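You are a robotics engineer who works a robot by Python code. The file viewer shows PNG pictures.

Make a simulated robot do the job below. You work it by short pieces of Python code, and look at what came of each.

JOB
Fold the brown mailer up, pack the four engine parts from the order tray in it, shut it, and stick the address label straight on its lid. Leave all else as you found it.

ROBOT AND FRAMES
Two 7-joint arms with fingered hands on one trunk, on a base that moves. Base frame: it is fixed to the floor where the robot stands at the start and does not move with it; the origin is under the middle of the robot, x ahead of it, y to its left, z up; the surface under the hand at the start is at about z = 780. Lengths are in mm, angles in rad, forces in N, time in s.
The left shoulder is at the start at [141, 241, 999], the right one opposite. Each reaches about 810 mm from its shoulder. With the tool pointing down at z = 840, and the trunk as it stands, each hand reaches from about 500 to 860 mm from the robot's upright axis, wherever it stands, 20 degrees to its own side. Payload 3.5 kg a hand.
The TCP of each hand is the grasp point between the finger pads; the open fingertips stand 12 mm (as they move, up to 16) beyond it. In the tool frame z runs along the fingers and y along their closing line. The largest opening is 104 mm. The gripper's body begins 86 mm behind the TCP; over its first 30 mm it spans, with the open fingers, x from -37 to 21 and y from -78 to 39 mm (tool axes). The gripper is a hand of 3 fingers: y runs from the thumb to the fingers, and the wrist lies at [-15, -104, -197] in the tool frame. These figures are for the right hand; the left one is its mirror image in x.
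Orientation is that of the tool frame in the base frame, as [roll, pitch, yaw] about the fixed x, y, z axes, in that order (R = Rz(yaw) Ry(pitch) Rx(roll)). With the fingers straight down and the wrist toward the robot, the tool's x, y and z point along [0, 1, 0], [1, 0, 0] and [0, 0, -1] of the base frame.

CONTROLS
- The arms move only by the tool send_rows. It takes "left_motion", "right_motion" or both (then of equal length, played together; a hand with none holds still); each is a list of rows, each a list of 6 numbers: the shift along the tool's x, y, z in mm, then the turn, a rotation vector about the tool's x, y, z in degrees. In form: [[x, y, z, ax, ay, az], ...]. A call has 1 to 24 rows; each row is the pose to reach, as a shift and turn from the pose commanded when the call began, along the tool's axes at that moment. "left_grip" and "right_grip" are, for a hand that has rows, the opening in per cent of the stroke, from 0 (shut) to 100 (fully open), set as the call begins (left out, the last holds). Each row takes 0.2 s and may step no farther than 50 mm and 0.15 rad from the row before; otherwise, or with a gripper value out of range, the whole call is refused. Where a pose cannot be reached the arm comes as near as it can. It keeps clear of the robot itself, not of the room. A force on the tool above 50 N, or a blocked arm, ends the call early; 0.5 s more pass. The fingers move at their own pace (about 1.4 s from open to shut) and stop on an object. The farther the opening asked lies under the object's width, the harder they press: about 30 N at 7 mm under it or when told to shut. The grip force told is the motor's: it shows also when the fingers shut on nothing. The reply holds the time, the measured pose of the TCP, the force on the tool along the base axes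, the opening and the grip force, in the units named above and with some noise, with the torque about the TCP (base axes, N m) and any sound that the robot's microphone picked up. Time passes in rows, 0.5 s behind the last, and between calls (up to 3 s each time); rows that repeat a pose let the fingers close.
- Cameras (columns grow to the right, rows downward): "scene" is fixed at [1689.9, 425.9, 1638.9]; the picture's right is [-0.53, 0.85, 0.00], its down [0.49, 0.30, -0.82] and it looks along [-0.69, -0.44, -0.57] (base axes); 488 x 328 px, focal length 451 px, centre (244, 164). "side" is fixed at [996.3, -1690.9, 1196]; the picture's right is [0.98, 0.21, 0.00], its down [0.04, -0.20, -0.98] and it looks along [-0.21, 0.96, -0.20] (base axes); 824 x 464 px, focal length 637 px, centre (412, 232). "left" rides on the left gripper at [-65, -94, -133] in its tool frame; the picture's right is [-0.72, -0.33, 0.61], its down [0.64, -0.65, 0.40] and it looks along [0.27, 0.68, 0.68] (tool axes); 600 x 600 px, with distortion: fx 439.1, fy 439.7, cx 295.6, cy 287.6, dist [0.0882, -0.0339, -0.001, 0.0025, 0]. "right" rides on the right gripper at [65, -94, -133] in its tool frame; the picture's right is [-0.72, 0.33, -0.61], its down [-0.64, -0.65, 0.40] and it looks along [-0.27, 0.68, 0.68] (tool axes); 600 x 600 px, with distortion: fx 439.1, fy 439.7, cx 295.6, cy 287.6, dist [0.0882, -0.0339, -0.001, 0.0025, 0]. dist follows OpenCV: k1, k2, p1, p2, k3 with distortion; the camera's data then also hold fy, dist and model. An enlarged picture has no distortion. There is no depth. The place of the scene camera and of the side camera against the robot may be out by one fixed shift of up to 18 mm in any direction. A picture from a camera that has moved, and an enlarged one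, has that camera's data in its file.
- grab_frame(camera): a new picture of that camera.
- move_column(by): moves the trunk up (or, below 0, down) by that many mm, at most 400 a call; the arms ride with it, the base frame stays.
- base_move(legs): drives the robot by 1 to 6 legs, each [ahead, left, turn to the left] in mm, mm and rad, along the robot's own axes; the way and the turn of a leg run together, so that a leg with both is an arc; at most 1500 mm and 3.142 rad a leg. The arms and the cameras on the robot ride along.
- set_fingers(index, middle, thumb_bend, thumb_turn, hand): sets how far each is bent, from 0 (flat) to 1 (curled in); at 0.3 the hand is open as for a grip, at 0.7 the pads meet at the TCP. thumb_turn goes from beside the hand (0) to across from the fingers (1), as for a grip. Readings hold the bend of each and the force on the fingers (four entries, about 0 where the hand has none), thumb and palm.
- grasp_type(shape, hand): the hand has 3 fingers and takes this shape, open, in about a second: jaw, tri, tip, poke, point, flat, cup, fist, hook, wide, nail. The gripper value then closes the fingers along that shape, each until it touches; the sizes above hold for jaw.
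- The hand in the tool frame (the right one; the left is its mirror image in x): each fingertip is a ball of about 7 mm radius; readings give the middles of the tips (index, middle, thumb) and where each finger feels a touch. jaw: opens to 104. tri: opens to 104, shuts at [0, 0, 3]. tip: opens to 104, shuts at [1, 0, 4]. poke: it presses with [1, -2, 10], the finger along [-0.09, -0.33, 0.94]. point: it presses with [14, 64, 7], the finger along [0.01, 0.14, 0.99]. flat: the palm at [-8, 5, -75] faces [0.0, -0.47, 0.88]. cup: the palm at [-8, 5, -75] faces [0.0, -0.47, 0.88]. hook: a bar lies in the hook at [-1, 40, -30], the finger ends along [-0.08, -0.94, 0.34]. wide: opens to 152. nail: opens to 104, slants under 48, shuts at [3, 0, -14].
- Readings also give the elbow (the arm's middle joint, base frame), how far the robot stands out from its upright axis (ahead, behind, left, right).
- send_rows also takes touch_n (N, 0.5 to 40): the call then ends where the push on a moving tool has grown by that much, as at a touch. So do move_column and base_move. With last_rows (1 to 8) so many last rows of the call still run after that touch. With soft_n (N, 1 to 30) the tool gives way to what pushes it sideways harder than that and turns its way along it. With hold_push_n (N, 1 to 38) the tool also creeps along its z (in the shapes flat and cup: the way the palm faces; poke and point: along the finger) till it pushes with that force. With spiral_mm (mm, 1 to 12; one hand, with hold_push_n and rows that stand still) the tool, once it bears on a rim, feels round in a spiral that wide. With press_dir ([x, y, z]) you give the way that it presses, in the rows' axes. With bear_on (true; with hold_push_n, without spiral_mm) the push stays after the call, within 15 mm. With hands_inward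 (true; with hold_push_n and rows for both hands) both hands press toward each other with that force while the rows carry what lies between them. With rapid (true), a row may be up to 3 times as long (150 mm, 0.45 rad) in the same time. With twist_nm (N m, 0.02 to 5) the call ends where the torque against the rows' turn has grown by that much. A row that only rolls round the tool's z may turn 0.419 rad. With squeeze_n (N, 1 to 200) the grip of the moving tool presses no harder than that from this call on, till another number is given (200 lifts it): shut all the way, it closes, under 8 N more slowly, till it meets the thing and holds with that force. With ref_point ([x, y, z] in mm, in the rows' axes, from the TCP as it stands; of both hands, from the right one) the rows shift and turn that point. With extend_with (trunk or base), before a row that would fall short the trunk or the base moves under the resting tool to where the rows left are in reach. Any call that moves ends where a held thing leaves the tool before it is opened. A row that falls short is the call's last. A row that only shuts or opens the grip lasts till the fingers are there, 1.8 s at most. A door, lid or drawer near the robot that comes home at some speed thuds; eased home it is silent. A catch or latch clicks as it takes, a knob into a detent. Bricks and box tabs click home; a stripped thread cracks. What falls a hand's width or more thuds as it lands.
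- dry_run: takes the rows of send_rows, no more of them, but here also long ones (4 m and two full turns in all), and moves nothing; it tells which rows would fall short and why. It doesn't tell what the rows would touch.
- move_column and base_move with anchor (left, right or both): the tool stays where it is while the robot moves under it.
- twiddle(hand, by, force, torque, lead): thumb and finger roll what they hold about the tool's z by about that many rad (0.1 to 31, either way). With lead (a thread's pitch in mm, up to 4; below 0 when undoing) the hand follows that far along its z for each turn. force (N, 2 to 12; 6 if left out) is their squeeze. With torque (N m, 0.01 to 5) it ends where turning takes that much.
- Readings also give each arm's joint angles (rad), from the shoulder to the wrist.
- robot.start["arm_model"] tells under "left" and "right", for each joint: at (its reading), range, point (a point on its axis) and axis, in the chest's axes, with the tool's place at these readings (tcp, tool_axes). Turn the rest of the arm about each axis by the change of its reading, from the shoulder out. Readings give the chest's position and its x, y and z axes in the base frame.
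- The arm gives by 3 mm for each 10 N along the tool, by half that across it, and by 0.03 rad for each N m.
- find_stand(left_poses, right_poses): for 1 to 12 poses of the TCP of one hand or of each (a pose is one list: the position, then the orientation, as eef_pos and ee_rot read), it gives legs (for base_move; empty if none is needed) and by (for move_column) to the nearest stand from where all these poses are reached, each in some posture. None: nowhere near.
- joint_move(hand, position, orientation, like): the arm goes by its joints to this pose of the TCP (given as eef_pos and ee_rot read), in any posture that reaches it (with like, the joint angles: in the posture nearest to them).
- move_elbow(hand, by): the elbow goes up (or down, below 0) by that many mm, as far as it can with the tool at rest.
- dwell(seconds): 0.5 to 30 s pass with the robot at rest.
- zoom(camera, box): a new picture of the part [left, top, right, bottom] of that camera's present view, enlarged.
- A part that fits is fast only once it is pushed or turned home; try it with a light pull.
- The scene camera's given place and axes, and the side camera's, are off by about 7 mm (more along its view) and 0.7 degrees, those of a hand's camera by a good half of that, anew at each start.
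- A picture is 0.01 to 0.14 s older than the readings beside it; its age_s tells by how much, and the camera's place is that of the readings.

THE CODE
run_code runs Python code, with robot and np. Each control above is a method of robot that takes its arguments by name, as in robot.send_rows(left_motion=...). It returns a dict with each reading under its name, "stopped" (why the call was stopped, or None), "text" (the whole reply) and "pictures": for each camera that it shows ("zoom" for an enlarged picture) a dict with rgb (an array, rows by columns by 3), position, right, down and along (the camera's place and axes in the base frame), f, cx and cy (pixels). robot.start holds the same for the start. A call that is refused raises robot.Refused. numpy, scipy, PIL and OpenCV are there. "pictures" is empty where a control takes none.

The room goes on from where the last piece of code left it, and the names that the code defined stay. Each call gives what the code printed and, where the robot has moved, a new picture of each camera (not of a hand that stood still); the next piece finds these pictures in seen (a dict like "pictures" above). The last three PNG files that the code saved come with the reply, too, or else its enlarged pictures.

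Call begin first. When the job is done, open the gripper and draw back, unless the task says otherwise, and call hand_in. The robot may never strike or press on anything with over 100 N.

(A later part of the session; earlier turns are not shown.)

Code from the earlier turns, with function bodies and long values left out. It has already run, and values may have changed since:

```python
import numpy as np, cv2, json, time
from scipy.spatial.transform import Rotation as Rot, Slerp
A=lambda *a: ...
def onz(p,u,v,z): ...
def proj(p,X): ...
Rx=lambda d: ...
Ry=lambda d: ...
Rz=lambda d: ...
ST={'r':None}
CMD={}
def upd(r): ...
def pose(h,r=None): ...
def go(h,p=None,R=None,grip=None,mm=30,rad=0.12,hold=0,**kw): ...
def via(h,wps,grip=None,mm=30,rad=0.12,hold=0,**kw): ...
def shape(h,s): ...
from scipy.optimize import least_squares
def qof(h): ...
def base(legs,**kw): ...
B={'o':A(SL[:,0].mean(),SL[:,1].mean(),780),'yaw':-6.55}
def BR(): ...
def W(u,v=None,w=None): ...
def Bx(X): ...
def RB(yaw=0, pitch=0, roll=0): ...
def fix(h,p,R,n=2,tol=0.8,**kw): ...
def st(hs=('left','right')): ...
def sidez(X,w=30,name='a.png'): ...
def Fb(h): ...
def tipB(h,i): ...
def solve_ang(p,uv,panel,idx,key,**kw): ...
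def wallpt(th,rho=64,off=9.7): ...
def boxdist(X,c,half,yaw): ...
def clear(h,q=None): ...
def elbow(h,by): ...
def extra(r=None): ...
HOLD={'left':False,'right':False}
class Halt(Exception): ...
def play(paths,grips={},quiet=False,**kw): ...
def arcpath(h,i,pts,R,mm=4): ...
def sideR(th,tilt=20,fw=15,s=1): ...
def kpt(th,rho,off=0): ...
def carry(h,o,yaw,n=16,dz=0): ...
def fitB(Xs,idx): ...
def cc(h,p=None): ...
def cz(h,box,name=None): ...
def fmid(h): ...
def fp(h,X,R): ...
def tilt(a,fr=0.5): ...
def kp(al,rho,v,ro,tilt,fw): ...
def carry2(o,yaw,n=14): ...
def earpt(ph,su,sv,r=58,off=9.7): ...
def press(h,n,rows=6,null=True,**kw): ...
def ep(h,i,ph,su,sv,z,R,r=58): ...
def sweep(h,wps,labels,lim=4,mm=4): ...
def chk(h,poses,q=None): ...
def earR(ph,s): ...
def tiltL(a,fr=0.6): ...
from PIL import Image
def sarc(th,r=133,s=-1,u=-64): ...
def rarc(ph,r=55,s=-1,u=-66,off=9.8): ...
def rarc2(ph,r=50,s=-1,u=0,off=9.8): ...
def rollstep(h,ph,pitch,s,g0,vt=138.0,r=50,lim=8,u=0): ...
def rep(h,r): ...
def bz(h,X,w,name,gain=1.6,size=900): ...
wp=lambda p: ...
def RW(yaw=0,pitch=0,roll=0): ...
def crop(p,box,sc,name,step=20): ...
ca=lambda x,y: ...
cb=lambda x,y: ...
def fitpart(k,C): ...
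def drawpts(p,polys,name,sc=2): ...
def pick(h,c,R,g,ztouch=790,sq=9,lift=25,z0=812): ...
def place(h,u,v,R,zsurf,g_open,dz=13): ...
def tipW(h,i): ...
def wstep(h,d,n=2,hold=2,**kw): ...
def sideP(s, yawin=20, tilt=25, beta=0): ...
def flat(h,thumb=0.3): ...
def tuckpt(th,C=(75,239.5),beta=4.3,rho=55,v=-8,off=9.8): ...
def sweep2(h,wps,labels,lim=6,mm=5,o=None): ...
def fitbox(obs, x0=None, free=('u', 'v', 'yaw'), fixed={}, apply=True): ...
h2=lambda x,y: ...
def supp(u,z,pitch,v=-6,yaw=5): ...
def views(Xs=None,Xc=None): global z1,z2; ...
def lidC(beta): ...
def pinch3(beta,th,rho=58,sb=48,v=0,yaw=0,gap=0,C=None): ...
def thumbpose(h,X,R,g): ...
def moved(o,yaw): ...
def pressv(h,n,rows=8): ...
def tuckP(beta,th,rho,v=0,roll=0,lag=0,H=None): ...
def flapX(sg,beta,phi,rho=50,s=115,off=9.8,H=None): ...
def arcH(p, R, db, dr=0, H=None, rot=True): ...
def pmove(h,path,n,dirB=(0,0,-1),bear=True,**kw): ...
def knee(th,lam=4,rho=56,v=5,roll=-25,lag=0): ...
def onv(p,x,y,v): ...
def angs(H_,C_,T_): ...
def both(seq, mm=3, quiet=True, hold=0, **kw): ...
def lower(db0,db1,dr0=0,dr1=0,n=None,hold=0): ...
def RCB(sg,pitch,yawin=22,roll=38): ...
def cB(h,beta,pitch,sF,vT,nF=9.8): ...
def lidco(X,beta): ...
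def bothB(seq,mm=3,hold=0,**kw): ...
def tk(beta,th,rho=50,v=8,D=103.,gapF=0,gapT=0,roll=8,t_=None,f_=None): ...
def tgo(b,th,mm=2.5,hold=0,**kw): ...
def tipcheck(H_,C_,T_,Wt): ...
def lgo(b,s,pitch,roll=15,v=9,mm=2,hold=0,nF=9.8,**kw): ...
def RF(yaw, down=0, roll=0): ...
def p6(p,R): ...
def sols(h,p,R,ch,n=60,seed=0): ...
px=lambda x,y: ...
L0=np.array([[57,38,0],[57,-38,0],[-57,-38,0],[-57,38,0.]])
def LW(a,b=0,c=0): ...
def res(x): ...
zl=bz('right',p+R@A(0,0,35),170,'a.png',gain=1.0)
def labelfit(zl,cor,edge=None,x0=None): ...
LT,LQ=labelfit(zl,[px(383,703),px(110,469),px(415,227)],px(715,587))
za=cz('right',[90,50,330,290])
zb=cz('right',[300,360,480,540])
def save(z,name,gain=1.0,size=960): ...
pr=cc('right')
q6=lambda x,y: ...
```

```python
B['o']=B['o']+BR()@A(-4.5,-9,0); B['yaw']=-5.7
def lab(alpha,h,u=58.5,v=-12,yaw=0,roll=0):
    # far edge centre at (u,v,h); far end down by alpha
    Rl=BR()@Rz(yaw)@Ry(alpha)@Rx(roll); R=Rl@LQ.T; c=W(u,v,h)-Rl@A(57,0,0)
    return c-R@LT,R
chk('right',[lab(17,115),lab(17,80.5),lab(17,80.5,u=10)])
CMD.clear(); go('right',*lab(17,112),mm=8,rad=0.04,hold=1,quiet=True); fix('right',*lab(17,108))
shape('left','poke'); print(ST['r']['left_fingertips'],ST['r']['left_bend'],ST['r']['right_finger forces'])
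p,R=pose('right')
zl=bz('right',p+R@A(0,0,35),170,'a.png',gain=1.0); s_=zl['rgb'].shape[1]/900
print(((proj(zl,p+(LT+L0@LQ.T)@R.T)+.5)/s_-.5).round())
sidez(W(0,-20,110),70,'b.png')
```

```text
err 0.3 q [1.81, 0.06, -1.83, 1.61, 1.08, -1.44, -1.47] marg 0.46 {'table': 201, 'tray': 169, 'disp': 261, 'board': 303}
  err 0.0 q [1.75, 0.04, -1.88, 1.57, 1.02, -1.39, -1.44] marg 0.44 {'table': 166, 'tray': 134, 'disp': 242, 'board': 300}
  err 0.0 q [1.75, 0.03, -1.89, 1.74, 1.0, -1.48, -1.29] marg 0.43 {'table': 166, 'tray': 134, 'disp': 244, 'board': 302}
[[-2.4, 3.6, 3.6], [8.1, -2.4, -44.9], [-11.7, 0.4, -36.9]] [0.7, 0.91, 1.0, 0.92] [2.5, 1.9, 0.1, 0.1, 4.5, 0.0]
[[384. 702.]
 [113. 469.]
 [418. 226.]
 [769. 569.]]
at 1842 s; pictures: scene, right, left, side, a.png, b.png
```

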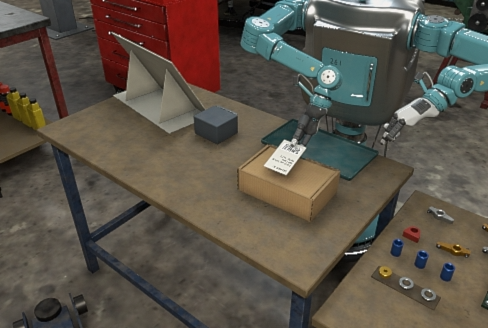

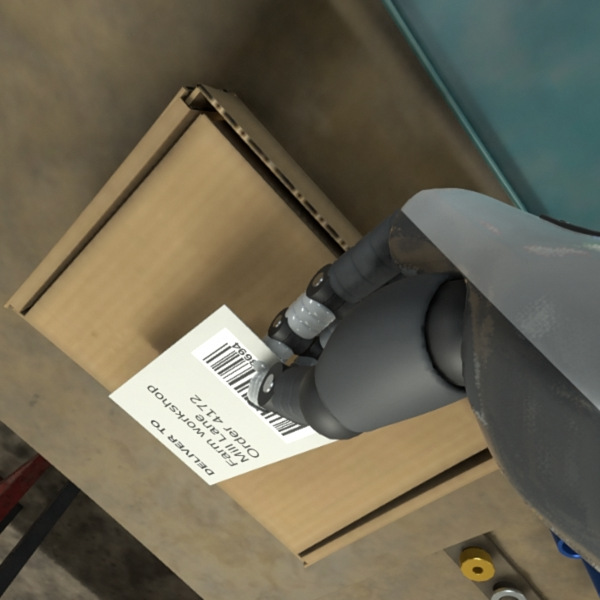

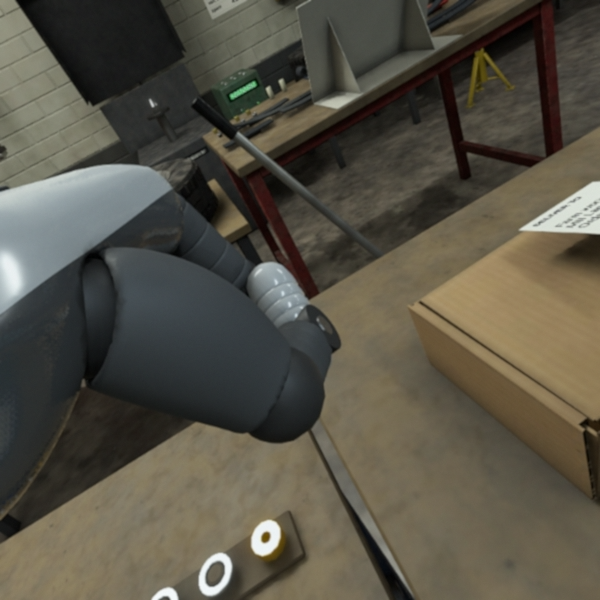

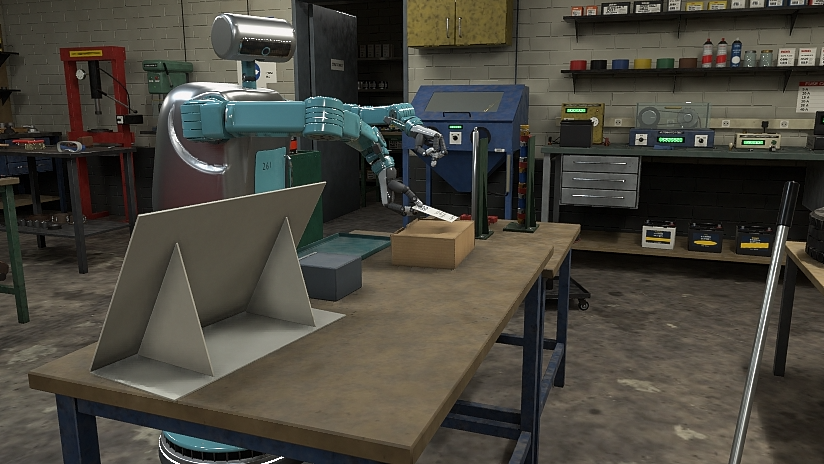

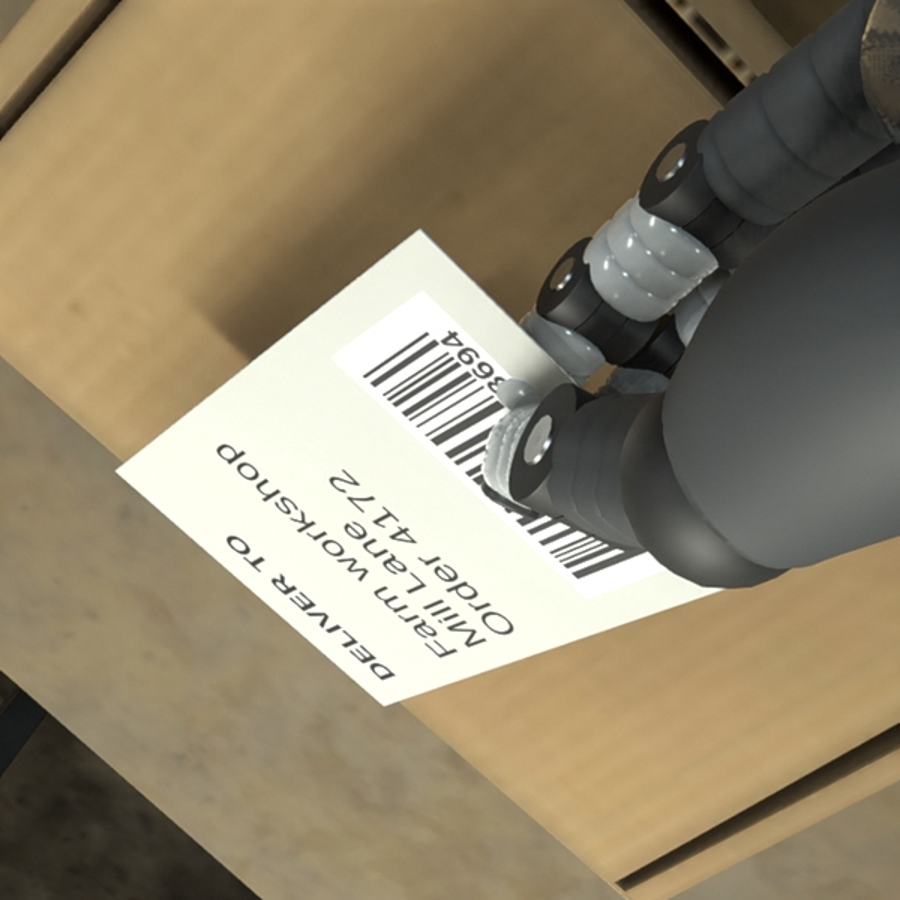

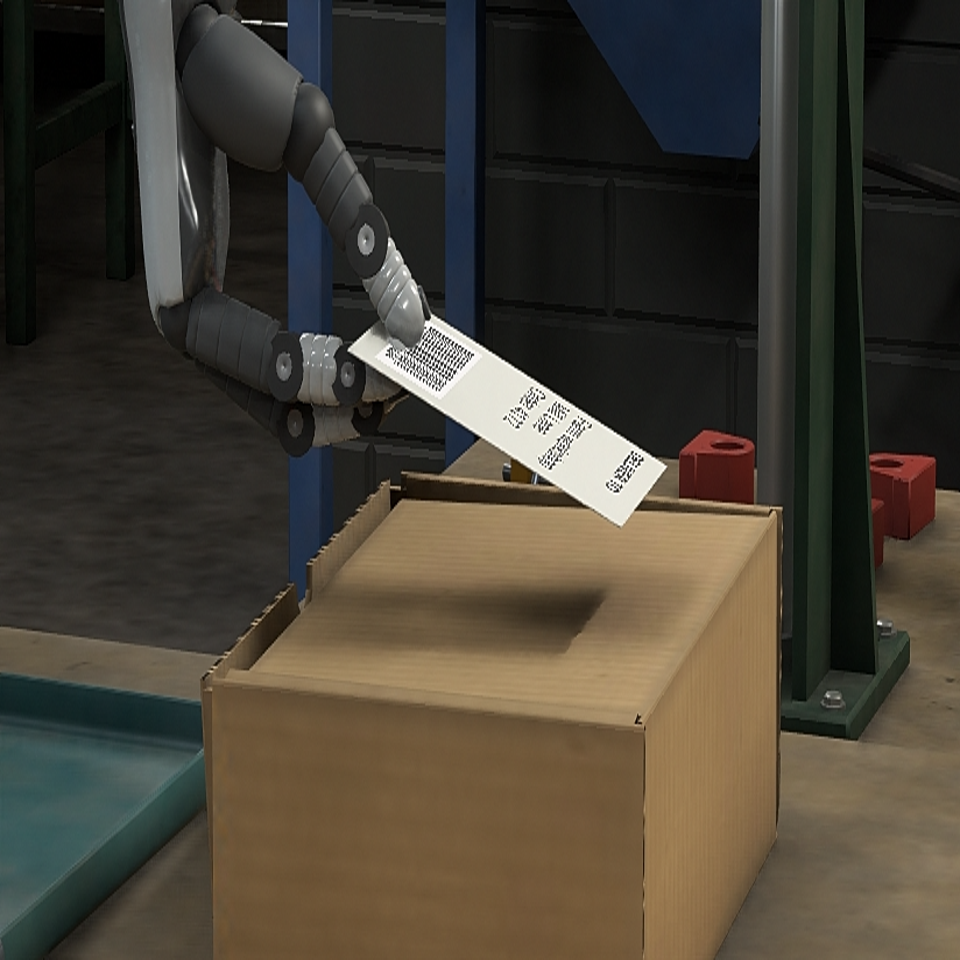

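```python
def save(z,name,*a,**k): Image.fromarray(z['rgb']).save(name)
UF=58
go('right',*lab(24,100,u=UF),mm=5,rad=0.03,hold=1,quiet=True); fix('right',*lab(24,88,u=UF),n=3,tol=0.6)
p,R=pose('right'); print(np.round(qof('right'),2),[tipB('right',i) for i in range(3)])
zl=cz('right',[0,150,450,600]); Image.fromarray(np.clip(zl['rgb']*1.1,0,255).astype('uint8')).resize((1200,1200),Image.BICUBIC).save('a.png'); s_=0.5
print(((proj(zl,p+(LT+L0@LQ.T)@R.T)+.5)/s_-.5).round(),((proj(zl,np.array([W(80.5,-115.5,80.7),W(80.5,115.5,80.7),W(-77.5,-115.5,77)]))+.5)/s_-.5).round())
zs=sidez(W(0,-20,100),70,'b.png')
```

```text
[ 1.8  0.1 -1.8  1.5  1.2 -1.4 -1.6] [array([-38.8, -19.4, 123.4]), array([-38.4,  -1.7, 123.3]), array([-33.8, -12.1, 134.1])]
[[555. 909.]
 [279. 674.]
 [587. 429.]
 [945. 775.]] [[ -27.  501.]
 [ 774. 1167.]
 [ 506.  -85.]]
at 1845 s; pictures: scene, right, side, a.png, b.png
```

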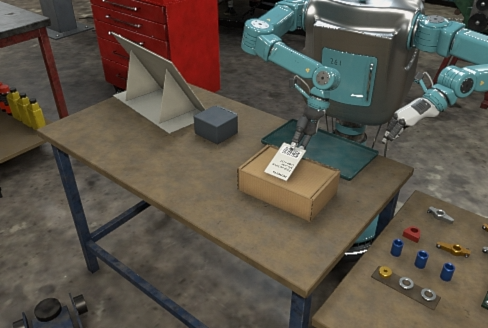

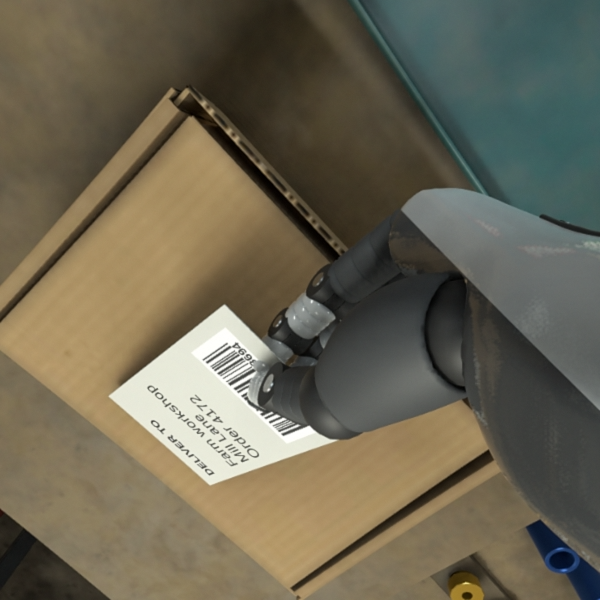

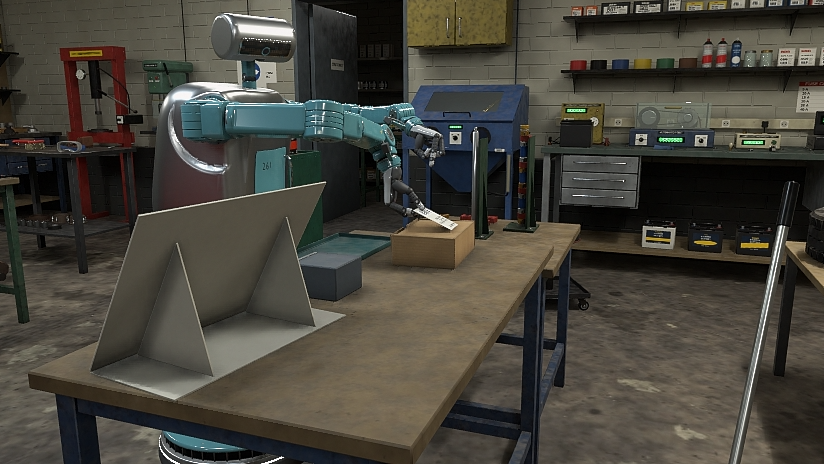

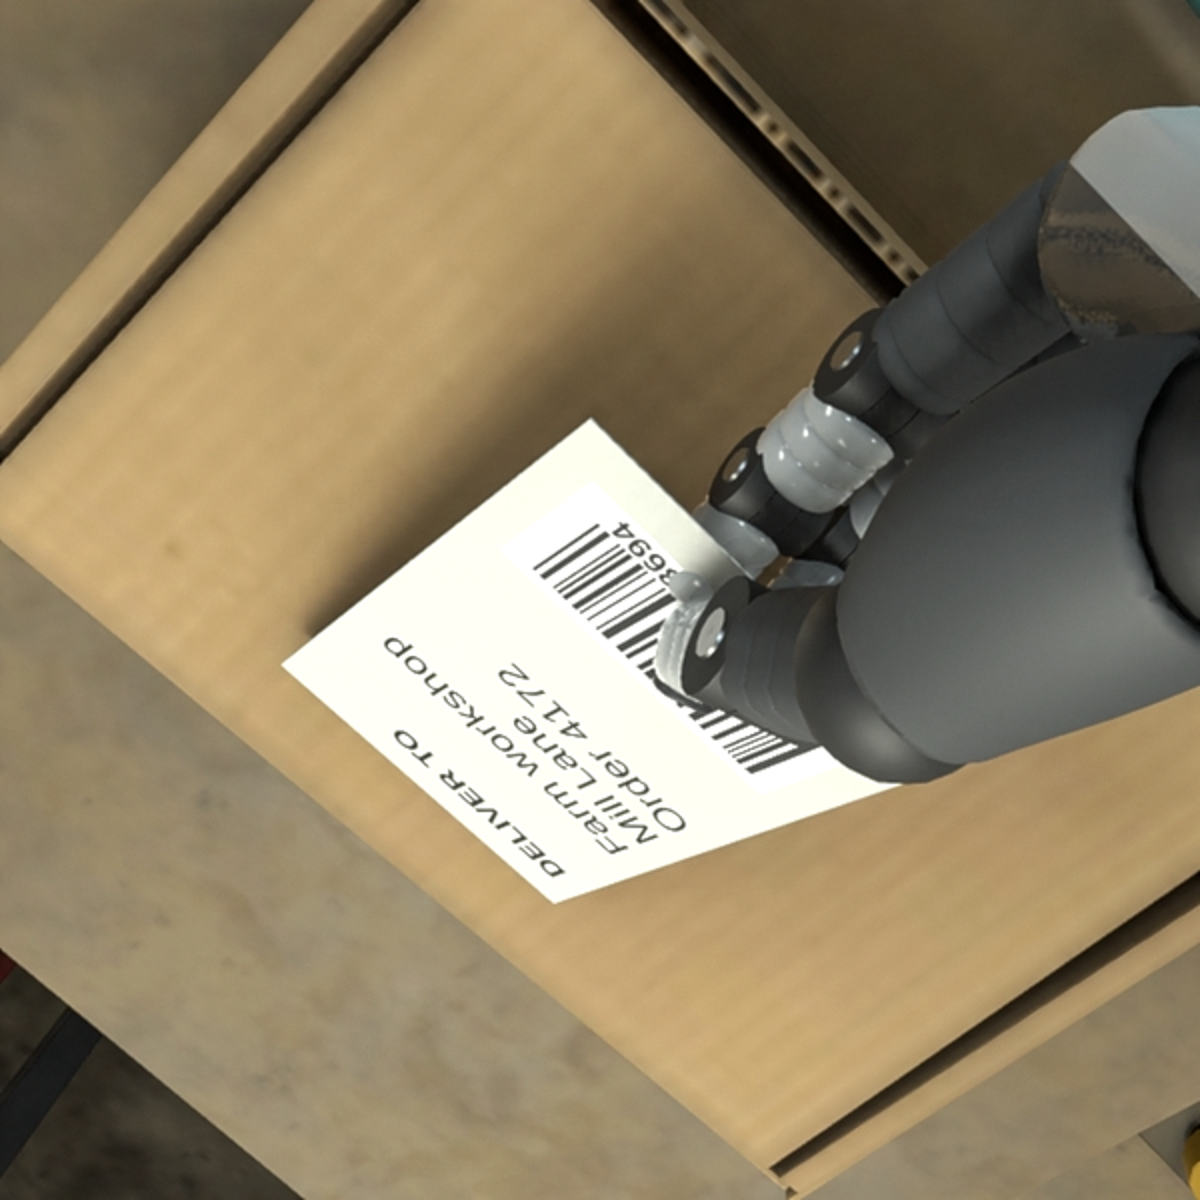

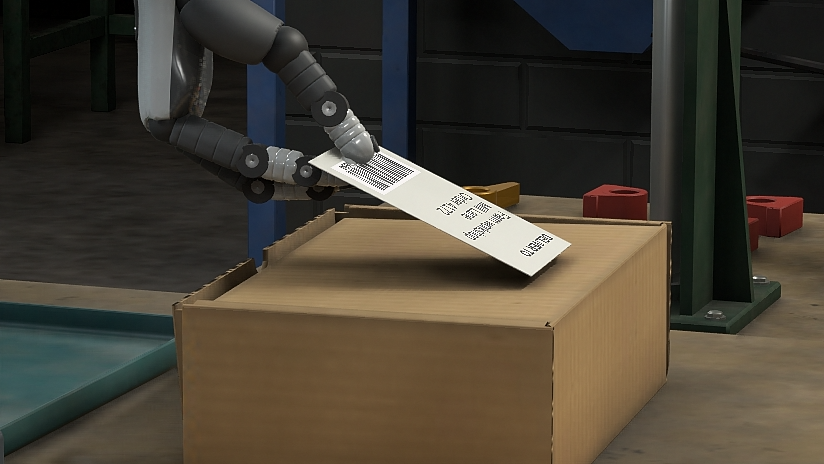

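```python
t_,Q_=labelfit(zl,[px(554,903),px(281,665),px(591,418)],px(895,785),x0=[-1.5,-6.6,49.4,0.08,0,0.1])
p,R=pose('right'); Pw=p+(t_+L0@Q_.T)@R.T; print('corners',[Bx(x) for x in Pw])
Rl=BR().T@R@Q_; print('label yaw,pitch,roll',np.degrees(Rot.from_matrix(Rl).as_euler('ZYX')).round(2))
e=[Bx(onz(zl,*px(*c),z_)) for c,z_ in (((0,540),860),((740,1149),860),((0,466),860.5),((420,0),857.5),((773,1169),860.7),((1200,870),858))]; print(e)
print('back',np.degrees(np.arctan2(*(e[1]-e[0])[[1,0]]))-90,'right',np.degrees(np.arctan2(*(e[2]-e[3])[[1,0]])),'left',np.degrees(np.arctan2(*(e[4]-e[5])[[1,0]])))
```

```text
label in tool [-0.9 -5.4 49.2] [ 4.7 -0.   6.2] res [ 0.1  0.1 -0.  -0.1  0.   0.1  0.1 -0.1]
corners [array([58.2, 25.6, 87.5]), array([ 57.5, -50.4,  87.1]), array([-46.7, -49.7, 133.5]), array([-45.9,  26.3, 134. ])]
label yaw,pitch,roll [-0.4 24.   0.4]
[array([  84.5, -107. ,   80. ]), array([ 83.4, 106.9,  80. ]), array([  70.4, -116.2,   80.5]), array([ -56.6, -116.6,   77.5]), array([ 81.1, 115.9,  80.7]), array([-45.2, 114.4,  78. ])]
back 0.2961797097632086 right 0.15941723319153653 left 0.6908471989623001
at 1845 s; pictures: none, as the robot has not moved
```

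```python
YW=0.7
RP=RB(-55,8,0); TP=A(ST['r']['left_fingertips'][0])
Xp=W(47,-12,125)
wps=[(W(35,120,175)-RP@TP,RB(-35,10,-8)),(Xp-RP@TP,RP)]
chk('left',wps+[(W(47,-12,88)-RP@TP,RP)])
CMD.pop('left',None); via('left',wps,mm=12,rad=0.06,hold=1,quiet=True); fix('left',W(47,-12,112)-RP@TP,RP)
print(tipB('left',0),tipB('left',1),tipB('left',2))
CMD.pop('right',None); go('right',*lab(24,83,u=UF,yaw=YW),mm=1.5,hold=1,quiet=True); fix('right',*lab(24,80.3,u=UF,yaw=YW),n=2,tol=0.6)
p,R=pose('right'); print([Bx(x) for x in p+(LT+L0@LQ.T)@R.T],ST['r']['right_force'],ST['r']['right_finger forces'])
zl=cz('right',[0,150,450,600]); Image.fromarray(np.clip(zl['rgb']*1.1,0,255).astype('uint8')).resize((1200,1200),Image.BICUBIC).save('a.png')
zs=sidez(W(0,-20,100),70,'b.png')
```

```text
err 0.0 q [1.62, 0.62, -1.44, 1.28, 1.66, -0.8, -0.09] marg 1.03 {'table': 250, 'tray': 248, 'disp': 512, 'board': 690}
  err 0.1 q [1.57, 0.22, -1.44, 0.95, 1.7, -0.81, -0.46] marg 0.62 {'table': 204, 'tray': 219, 'disp': 379, 'board': 560}
  err 0.1 q [1.5, 0.2, -1.45, 0.89, 1.7, -0.76, -0.52] marg 0.6 {'table': 167, 'tray': 189, 'disp': 365, 'board': 559}
[ 47.4 -11.5 112.5] [ 49.8   5.5 160.4] [ 38.8  -5.6 155.2]
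[array([55.4, 26.3, 80.5]), array([ 56.4, -49.7,  80.6]), array([-47.6, -51.1, 127.2]), array([-48.7,  24.9, 127.1])] [-0.7, -0.1, 0.3] [2.6, 1.9, 0.0, 0.0, 4.4, 0.0]
at 1856 s; pictures: scene, right, left, side, a.png, b.png
```

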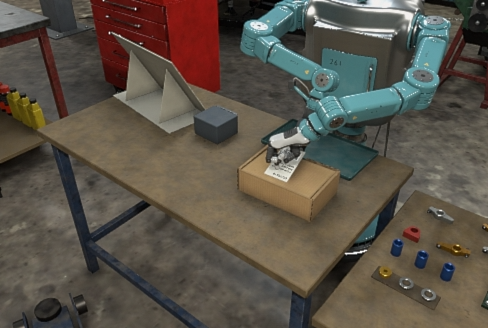

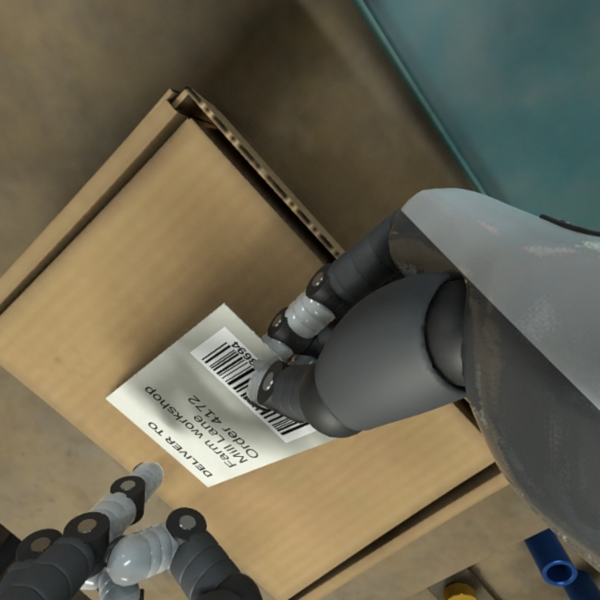

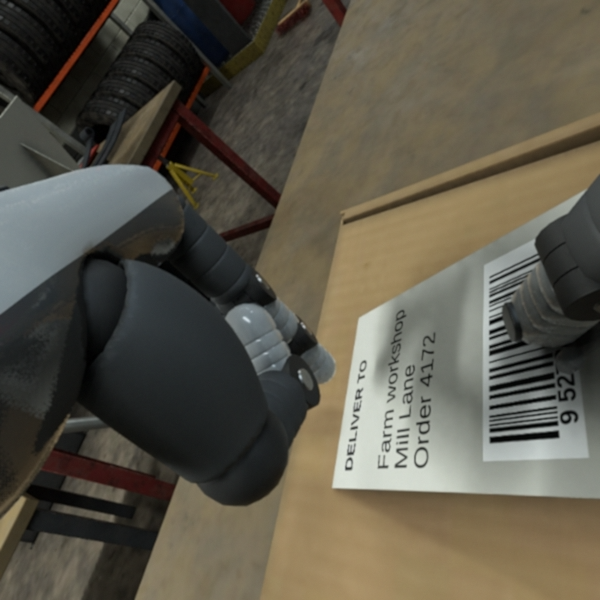

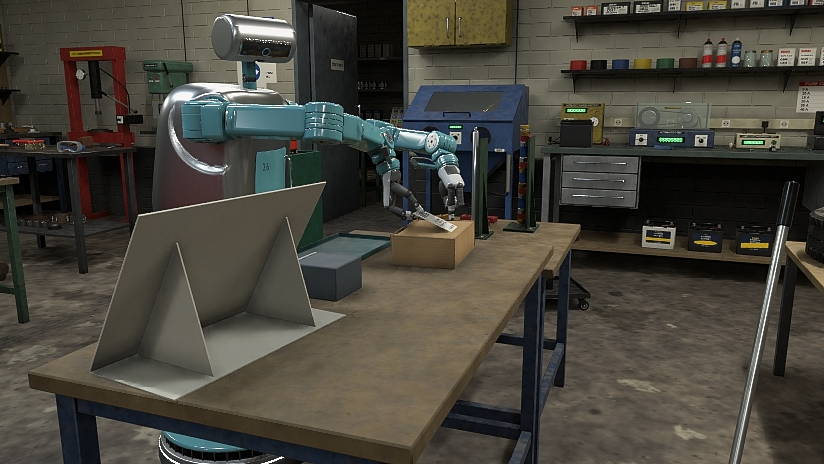

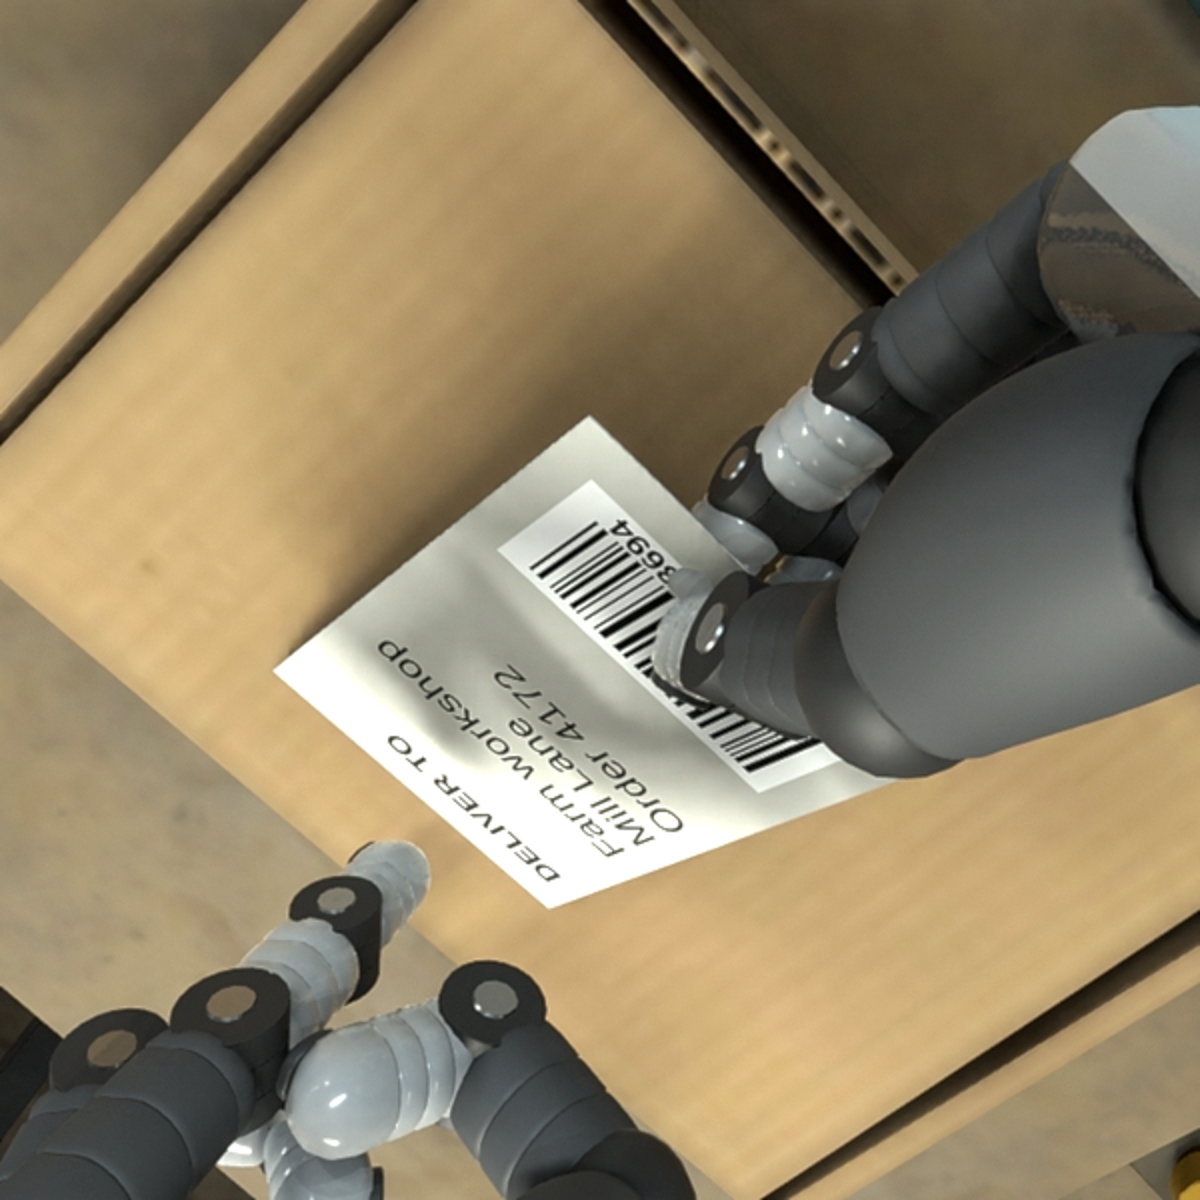

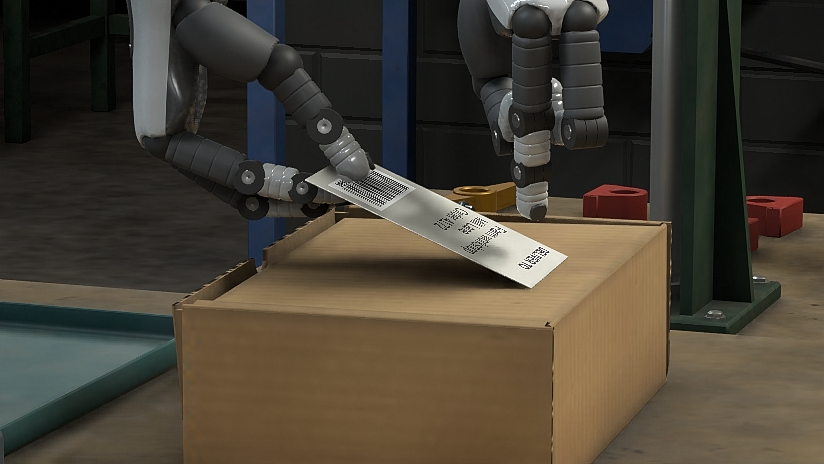

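```python
e=[Bx(onz(zl,*px(*c),z_)) for c,z_ in (((0,578),860),((735,1197),860),((273,669),861),((549,908),861))]; print(e)
print('back',np.degrees(np.arctan2(*(e[1]-e[0])[[1,0]]))-90,'label',np.degrees(np.arctan2(*(e[3]-e[2])[[1,0]]))-90)
print('left tip in right cam',((proj(zl,tipW('left',0))+.5)/s_).round())
CMD.pop('left',None); fix('left',W(44.5,-12,103)-RP@TP,RP)
go('left',W(44.5,-12,86)-RP@TP,RP,mm=1.5,touch_n=1.2,quiet=True); print(tipB('left',0),Fb('left'),ST['r']['left_finger forces'],ST['r']['right_finger forces'])
zl=cz('right',[0,150,450,600]); Image.fromarray(np.clip(zl['rgb']*1.1,0,255).astype('uint8')).resize((1200,1200),Image.BICUBIC).save('a.png')
zs=sidez(W(0,-20,100),70,'b.png')
```

```text
[array([  83.3, -100.1,   80. ]), array([ 82.9, 110.9,  80. ]), array([ 56.5, -51.1,  81. ]), array([56. , 25.1, 81. ])]
back 0.12830069730726734 label 0.3707847549846832
left tip in right cam [[393. 886.]]
touch at row 8
[ 43.2 -10.5  94.1] [ 0.4 -0.5  0.3] [0.2, 0.1, 0.0, 0.0, 0.1, 0.1] [2.5, 1.9, 0.0, 0.0, 4.5, 0.0]
at 1859 s; pictures: scene, left, side, a.png, b.png
```

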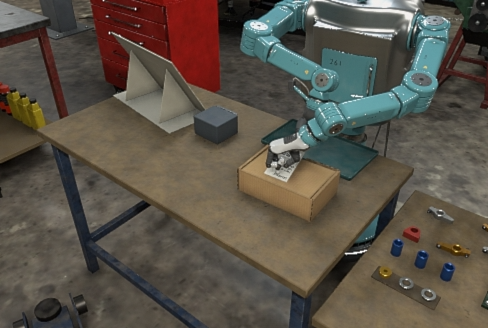

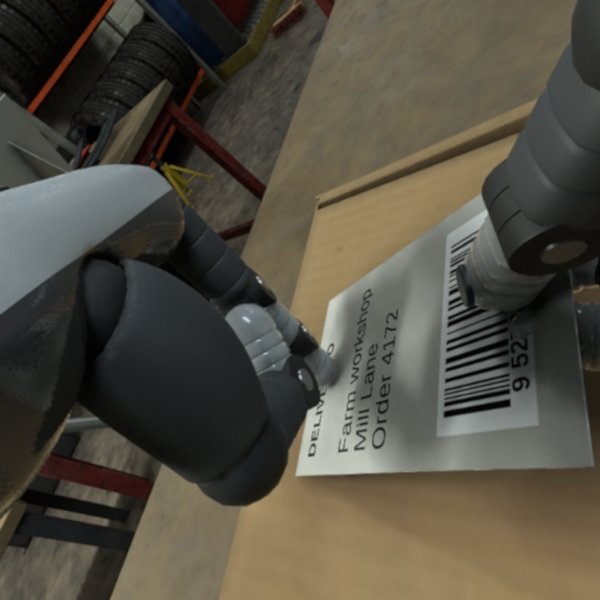

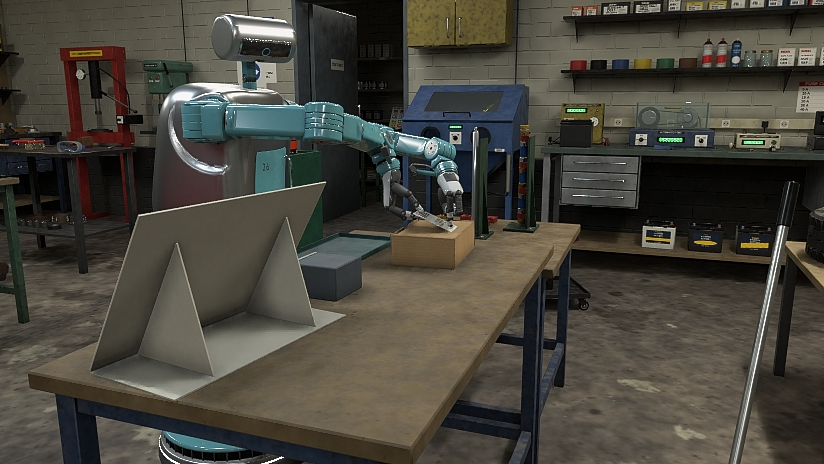

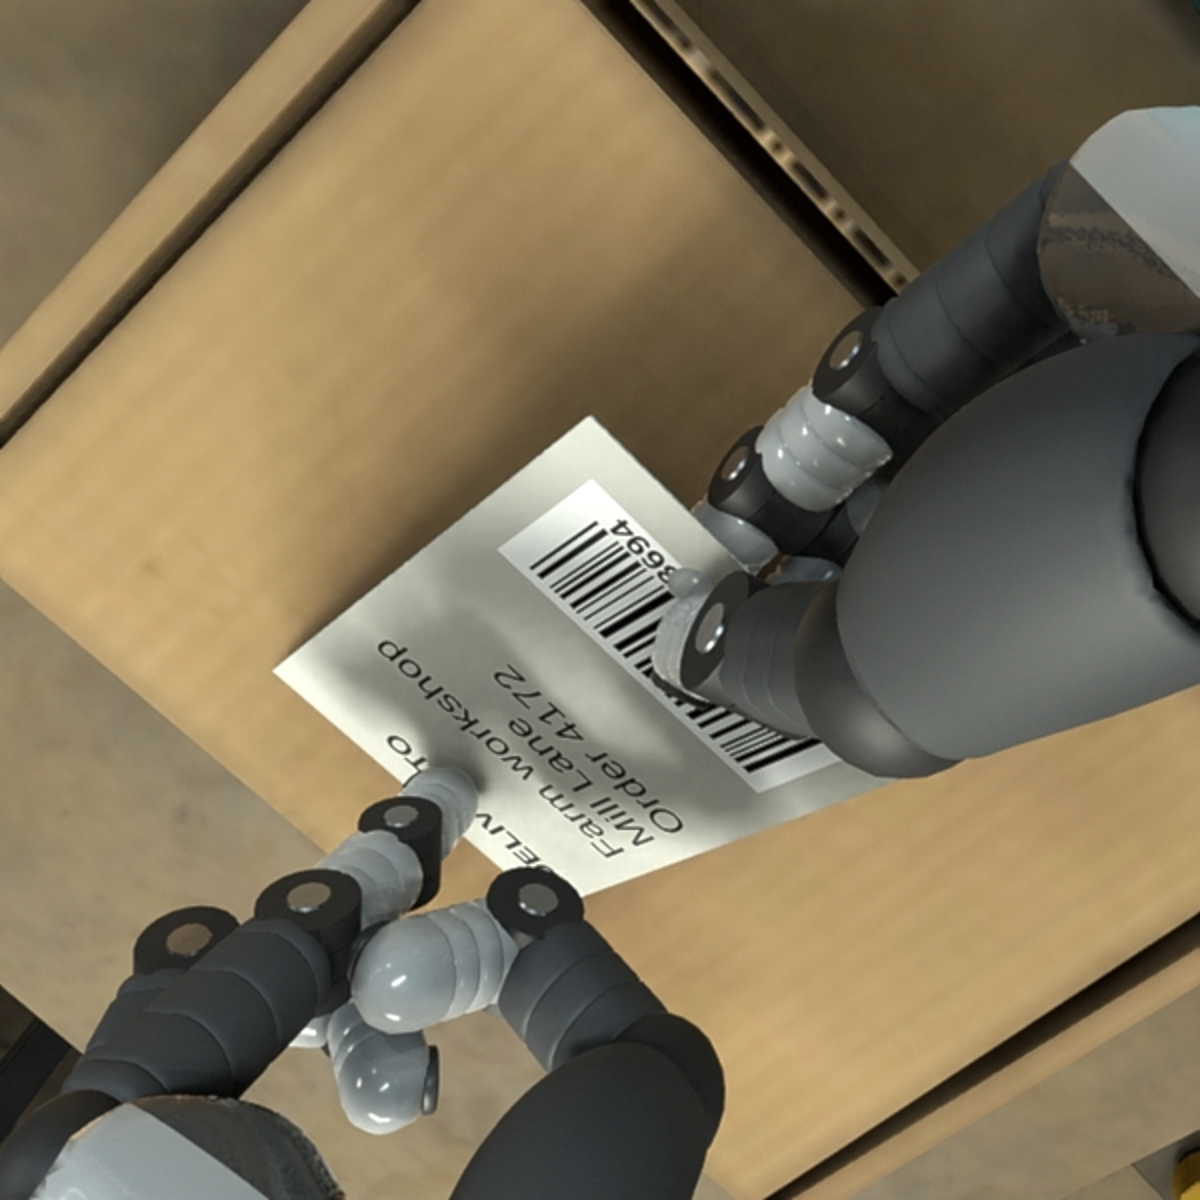

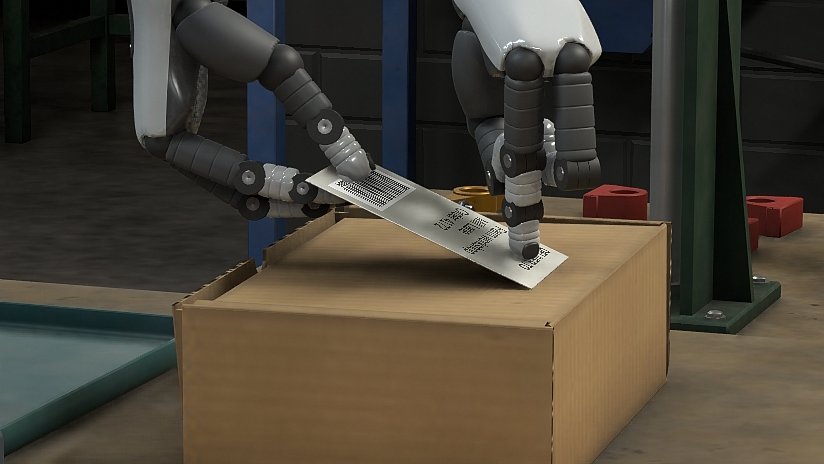

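```python
pressv('left',2.5,rows=6)
HOLD['right']=False; CMD.pop('right',None)
r=upd(robot.send_rows(right_motion=[[0]*6]*4,right_grip=10,squeeze_n=200)); extra(r); st()
zs=sidez(W(0,-20,100),70,'c.png')
p,R=pose('right'); CMD.pop('right',None)
go('right',p+BR()@A(-10,0,1),R,mm=1.2,quiet=True); st()
zs=sidez(W(0,-20,100),70,'b.png')
zl=cz('right',[0,150,450,600]); Image.fromarray(np.clip(zl['rgb']*1.1,0,255).astype('uint8')).resize((1200,1200),Image.BICUBIC).save('a.png')
```

```text
L tcp [45.4 -9.5 95.6] F [ 0.5 -0.   3.5] tips [[44.8, -11.6, 93.1], [46.0, 5.3, 140.9], [34.8, -5.7, 135.7]] ff [3.1, 0.0, 0.0, 0.1, 0.0, 0.1] bend [0.71, 0.93, 1.0, 1.0]
L tcp [ 46.3 -10.4  94.2] F [-0.5  1.2  2.9] tips [[45.7, -12.4, 91.7], [46.9, 4.4, 139.5], [35.8, -6.6, 134.3]] ff [2.2, 0.0, 0.1, 0.1, 0.0, 0.0] bend [0.7, 0.93, 1.0, 1.0]
R tcp [-42.4 -14.8 122. ] F [ 0.1  0.9 -0.4] tips [[-44.4, -22.1, 109.8], [-45.5, -4.9, 107.9], [-34.1, -12.7, 132.0]] ff [0.1, 0.0, 0.0, 0.1, 0.0, 0.0] bend [0.65, 0.65, 0.66, 1.0]
L tcp [45.2 -9.2 92.2] F [1.1 0.3 2. ] tips [[41.6, -9.2, 90.2], [45.9, 5.6, 137.5], [34.8, -5.4, 132.3]] ff [2.4, 0.0, 0.1, 0.0, 0.1, 0.0] bend [0.72, 0.93, 1.0, 1.0]
R tcp [-51.3 -14.6 122. ] F [-0.7 -0.4  0.9] tips [[-53.3, -21.8, 109.8], [-54.4, -4.7, 107.9], [-43.0, -12.5, 132.0]] ff [0.2, 0.1, 0.0, 0.0, 0.1, 0.0] bend [0.65, 0.65, 0.66, 1.0]
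at 1865 s; pictures: scene, right, side, c.png, b.png, a.png
```

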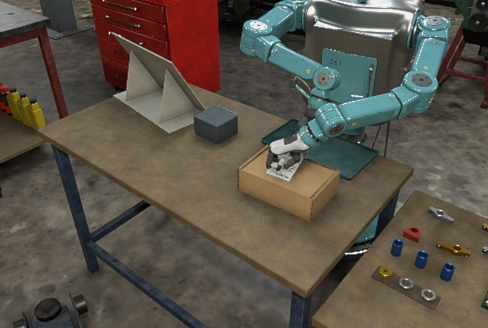

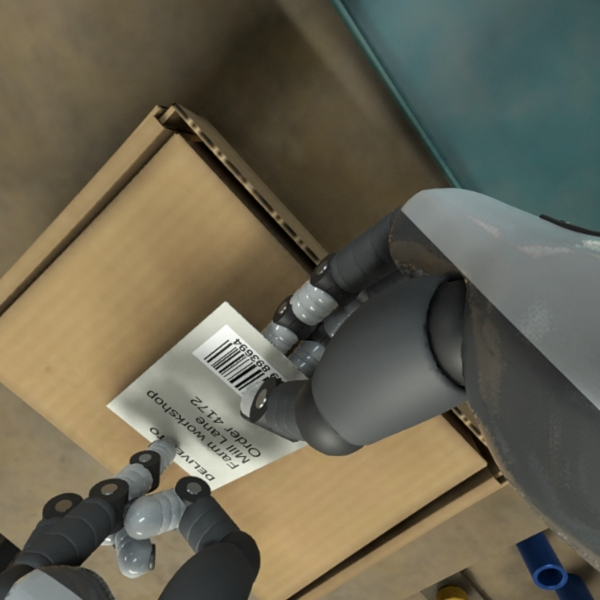

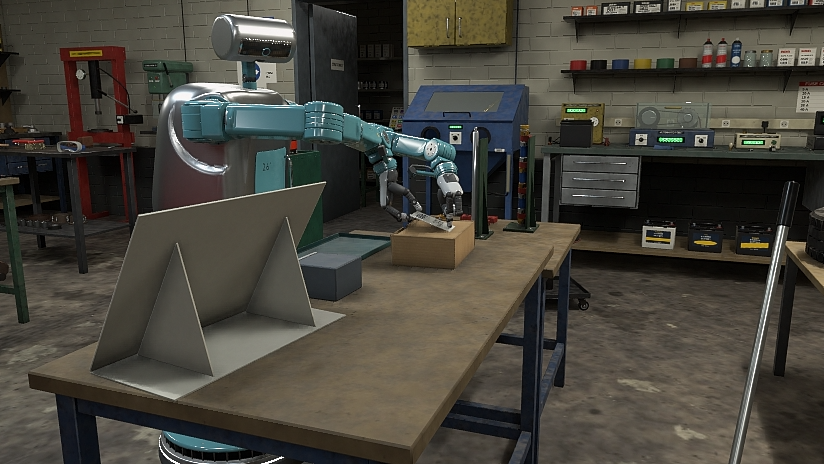

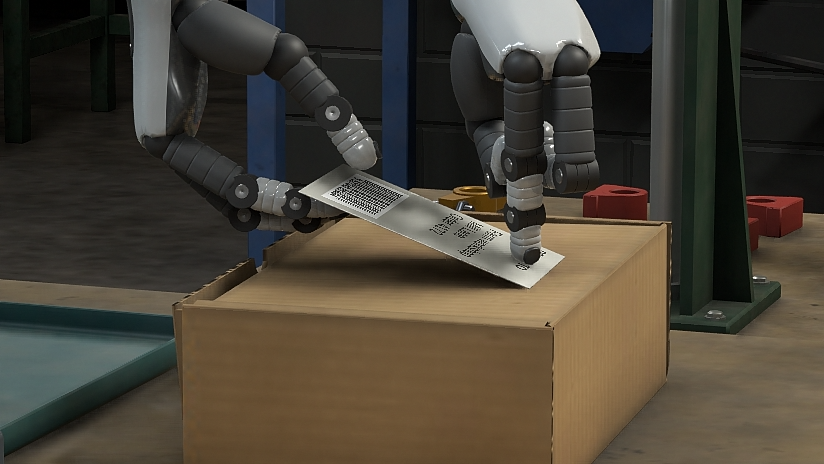

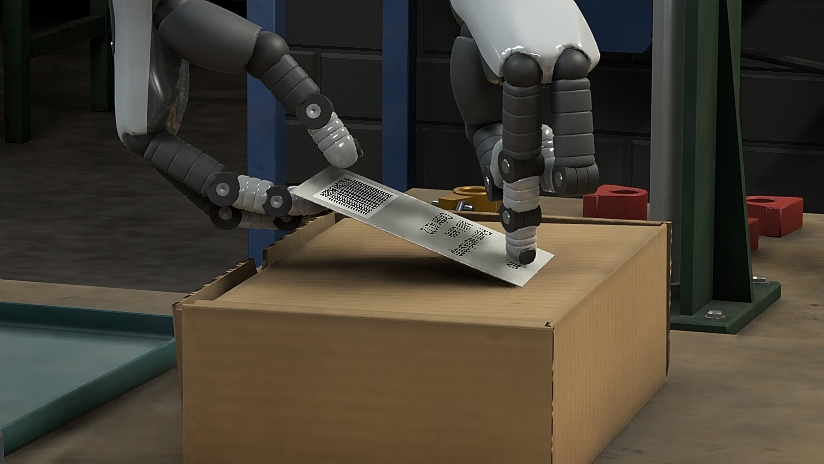

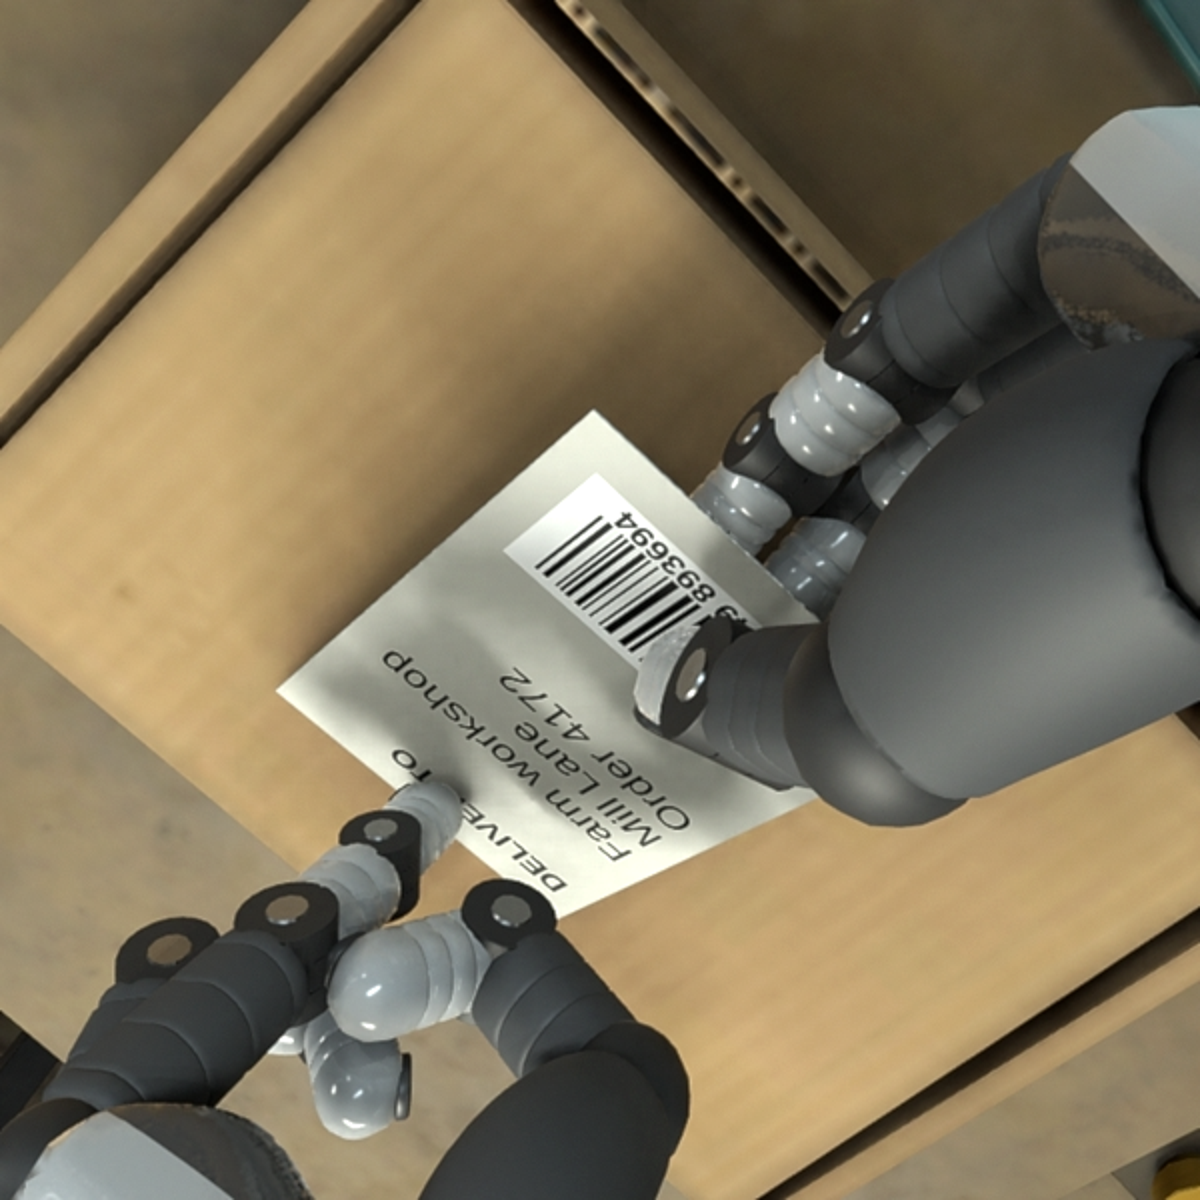

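```python
t_,Q_=None,None
def labworld(obs,x0):
    def res(x):
        Rl=BR()@Rz(x[3])@Ry(x[4])@Rx(x[5]); Pw=W(*x[:3])+L0@Rl.T; out=[]
        for pic,i,uv_ in obs:
            if isinstance(i,int): out+=list(proj(pic,Pw[i])[0]-A(uv_))
            else:
                a,b=proj(pic,Pw[list(i)]); d=(b-a)/np.linalg.norm(b-a); e=A(uv_)-a; out.append(d[0]*e[1]-d[1]*e[0])
        out+= [2*(Pw[0][2]-861),2*(Pw[1][2]-861)]
        return np.array(out)
    s=least_squares(res,x0); print('label',s.x.round(1),s.fun.round(1)); return s.x
x=labworld([(zl,1,px(276,690)),(zl,2,px(595,409)),(zl,(0,3),px(560,917)),(zl,(0,3),px(815,799)),(zl,(2,3),px(815,615)),(zl,(0,1),px(400,796))],[-5,-12,100,0,21,0])
e=[Bx(onz(zl,*px(*c),z_)) for c,z_ in (((0,624),860),((680,1200),860))]; print(e,'back',np.degrees(np.arctan2(*(e[1]-e[0])[[1,0]]))-90)
bz('left',W(0,-12,100),220,'c.png',gain=1.3)
```

```text
label [ -2.8 -10.8 100.    2.   19.3   0.3] [-0.3  0.3  0.4  0.3 -0.3  0.8 -0.5 -0.8  0.6 -0.1]
[array([ 84.5, -93.7,  80. ]), array([ 86.1, 105.3,  80. ])] back -0.44894550018418045
at 1865 s; pictures: c.png
```

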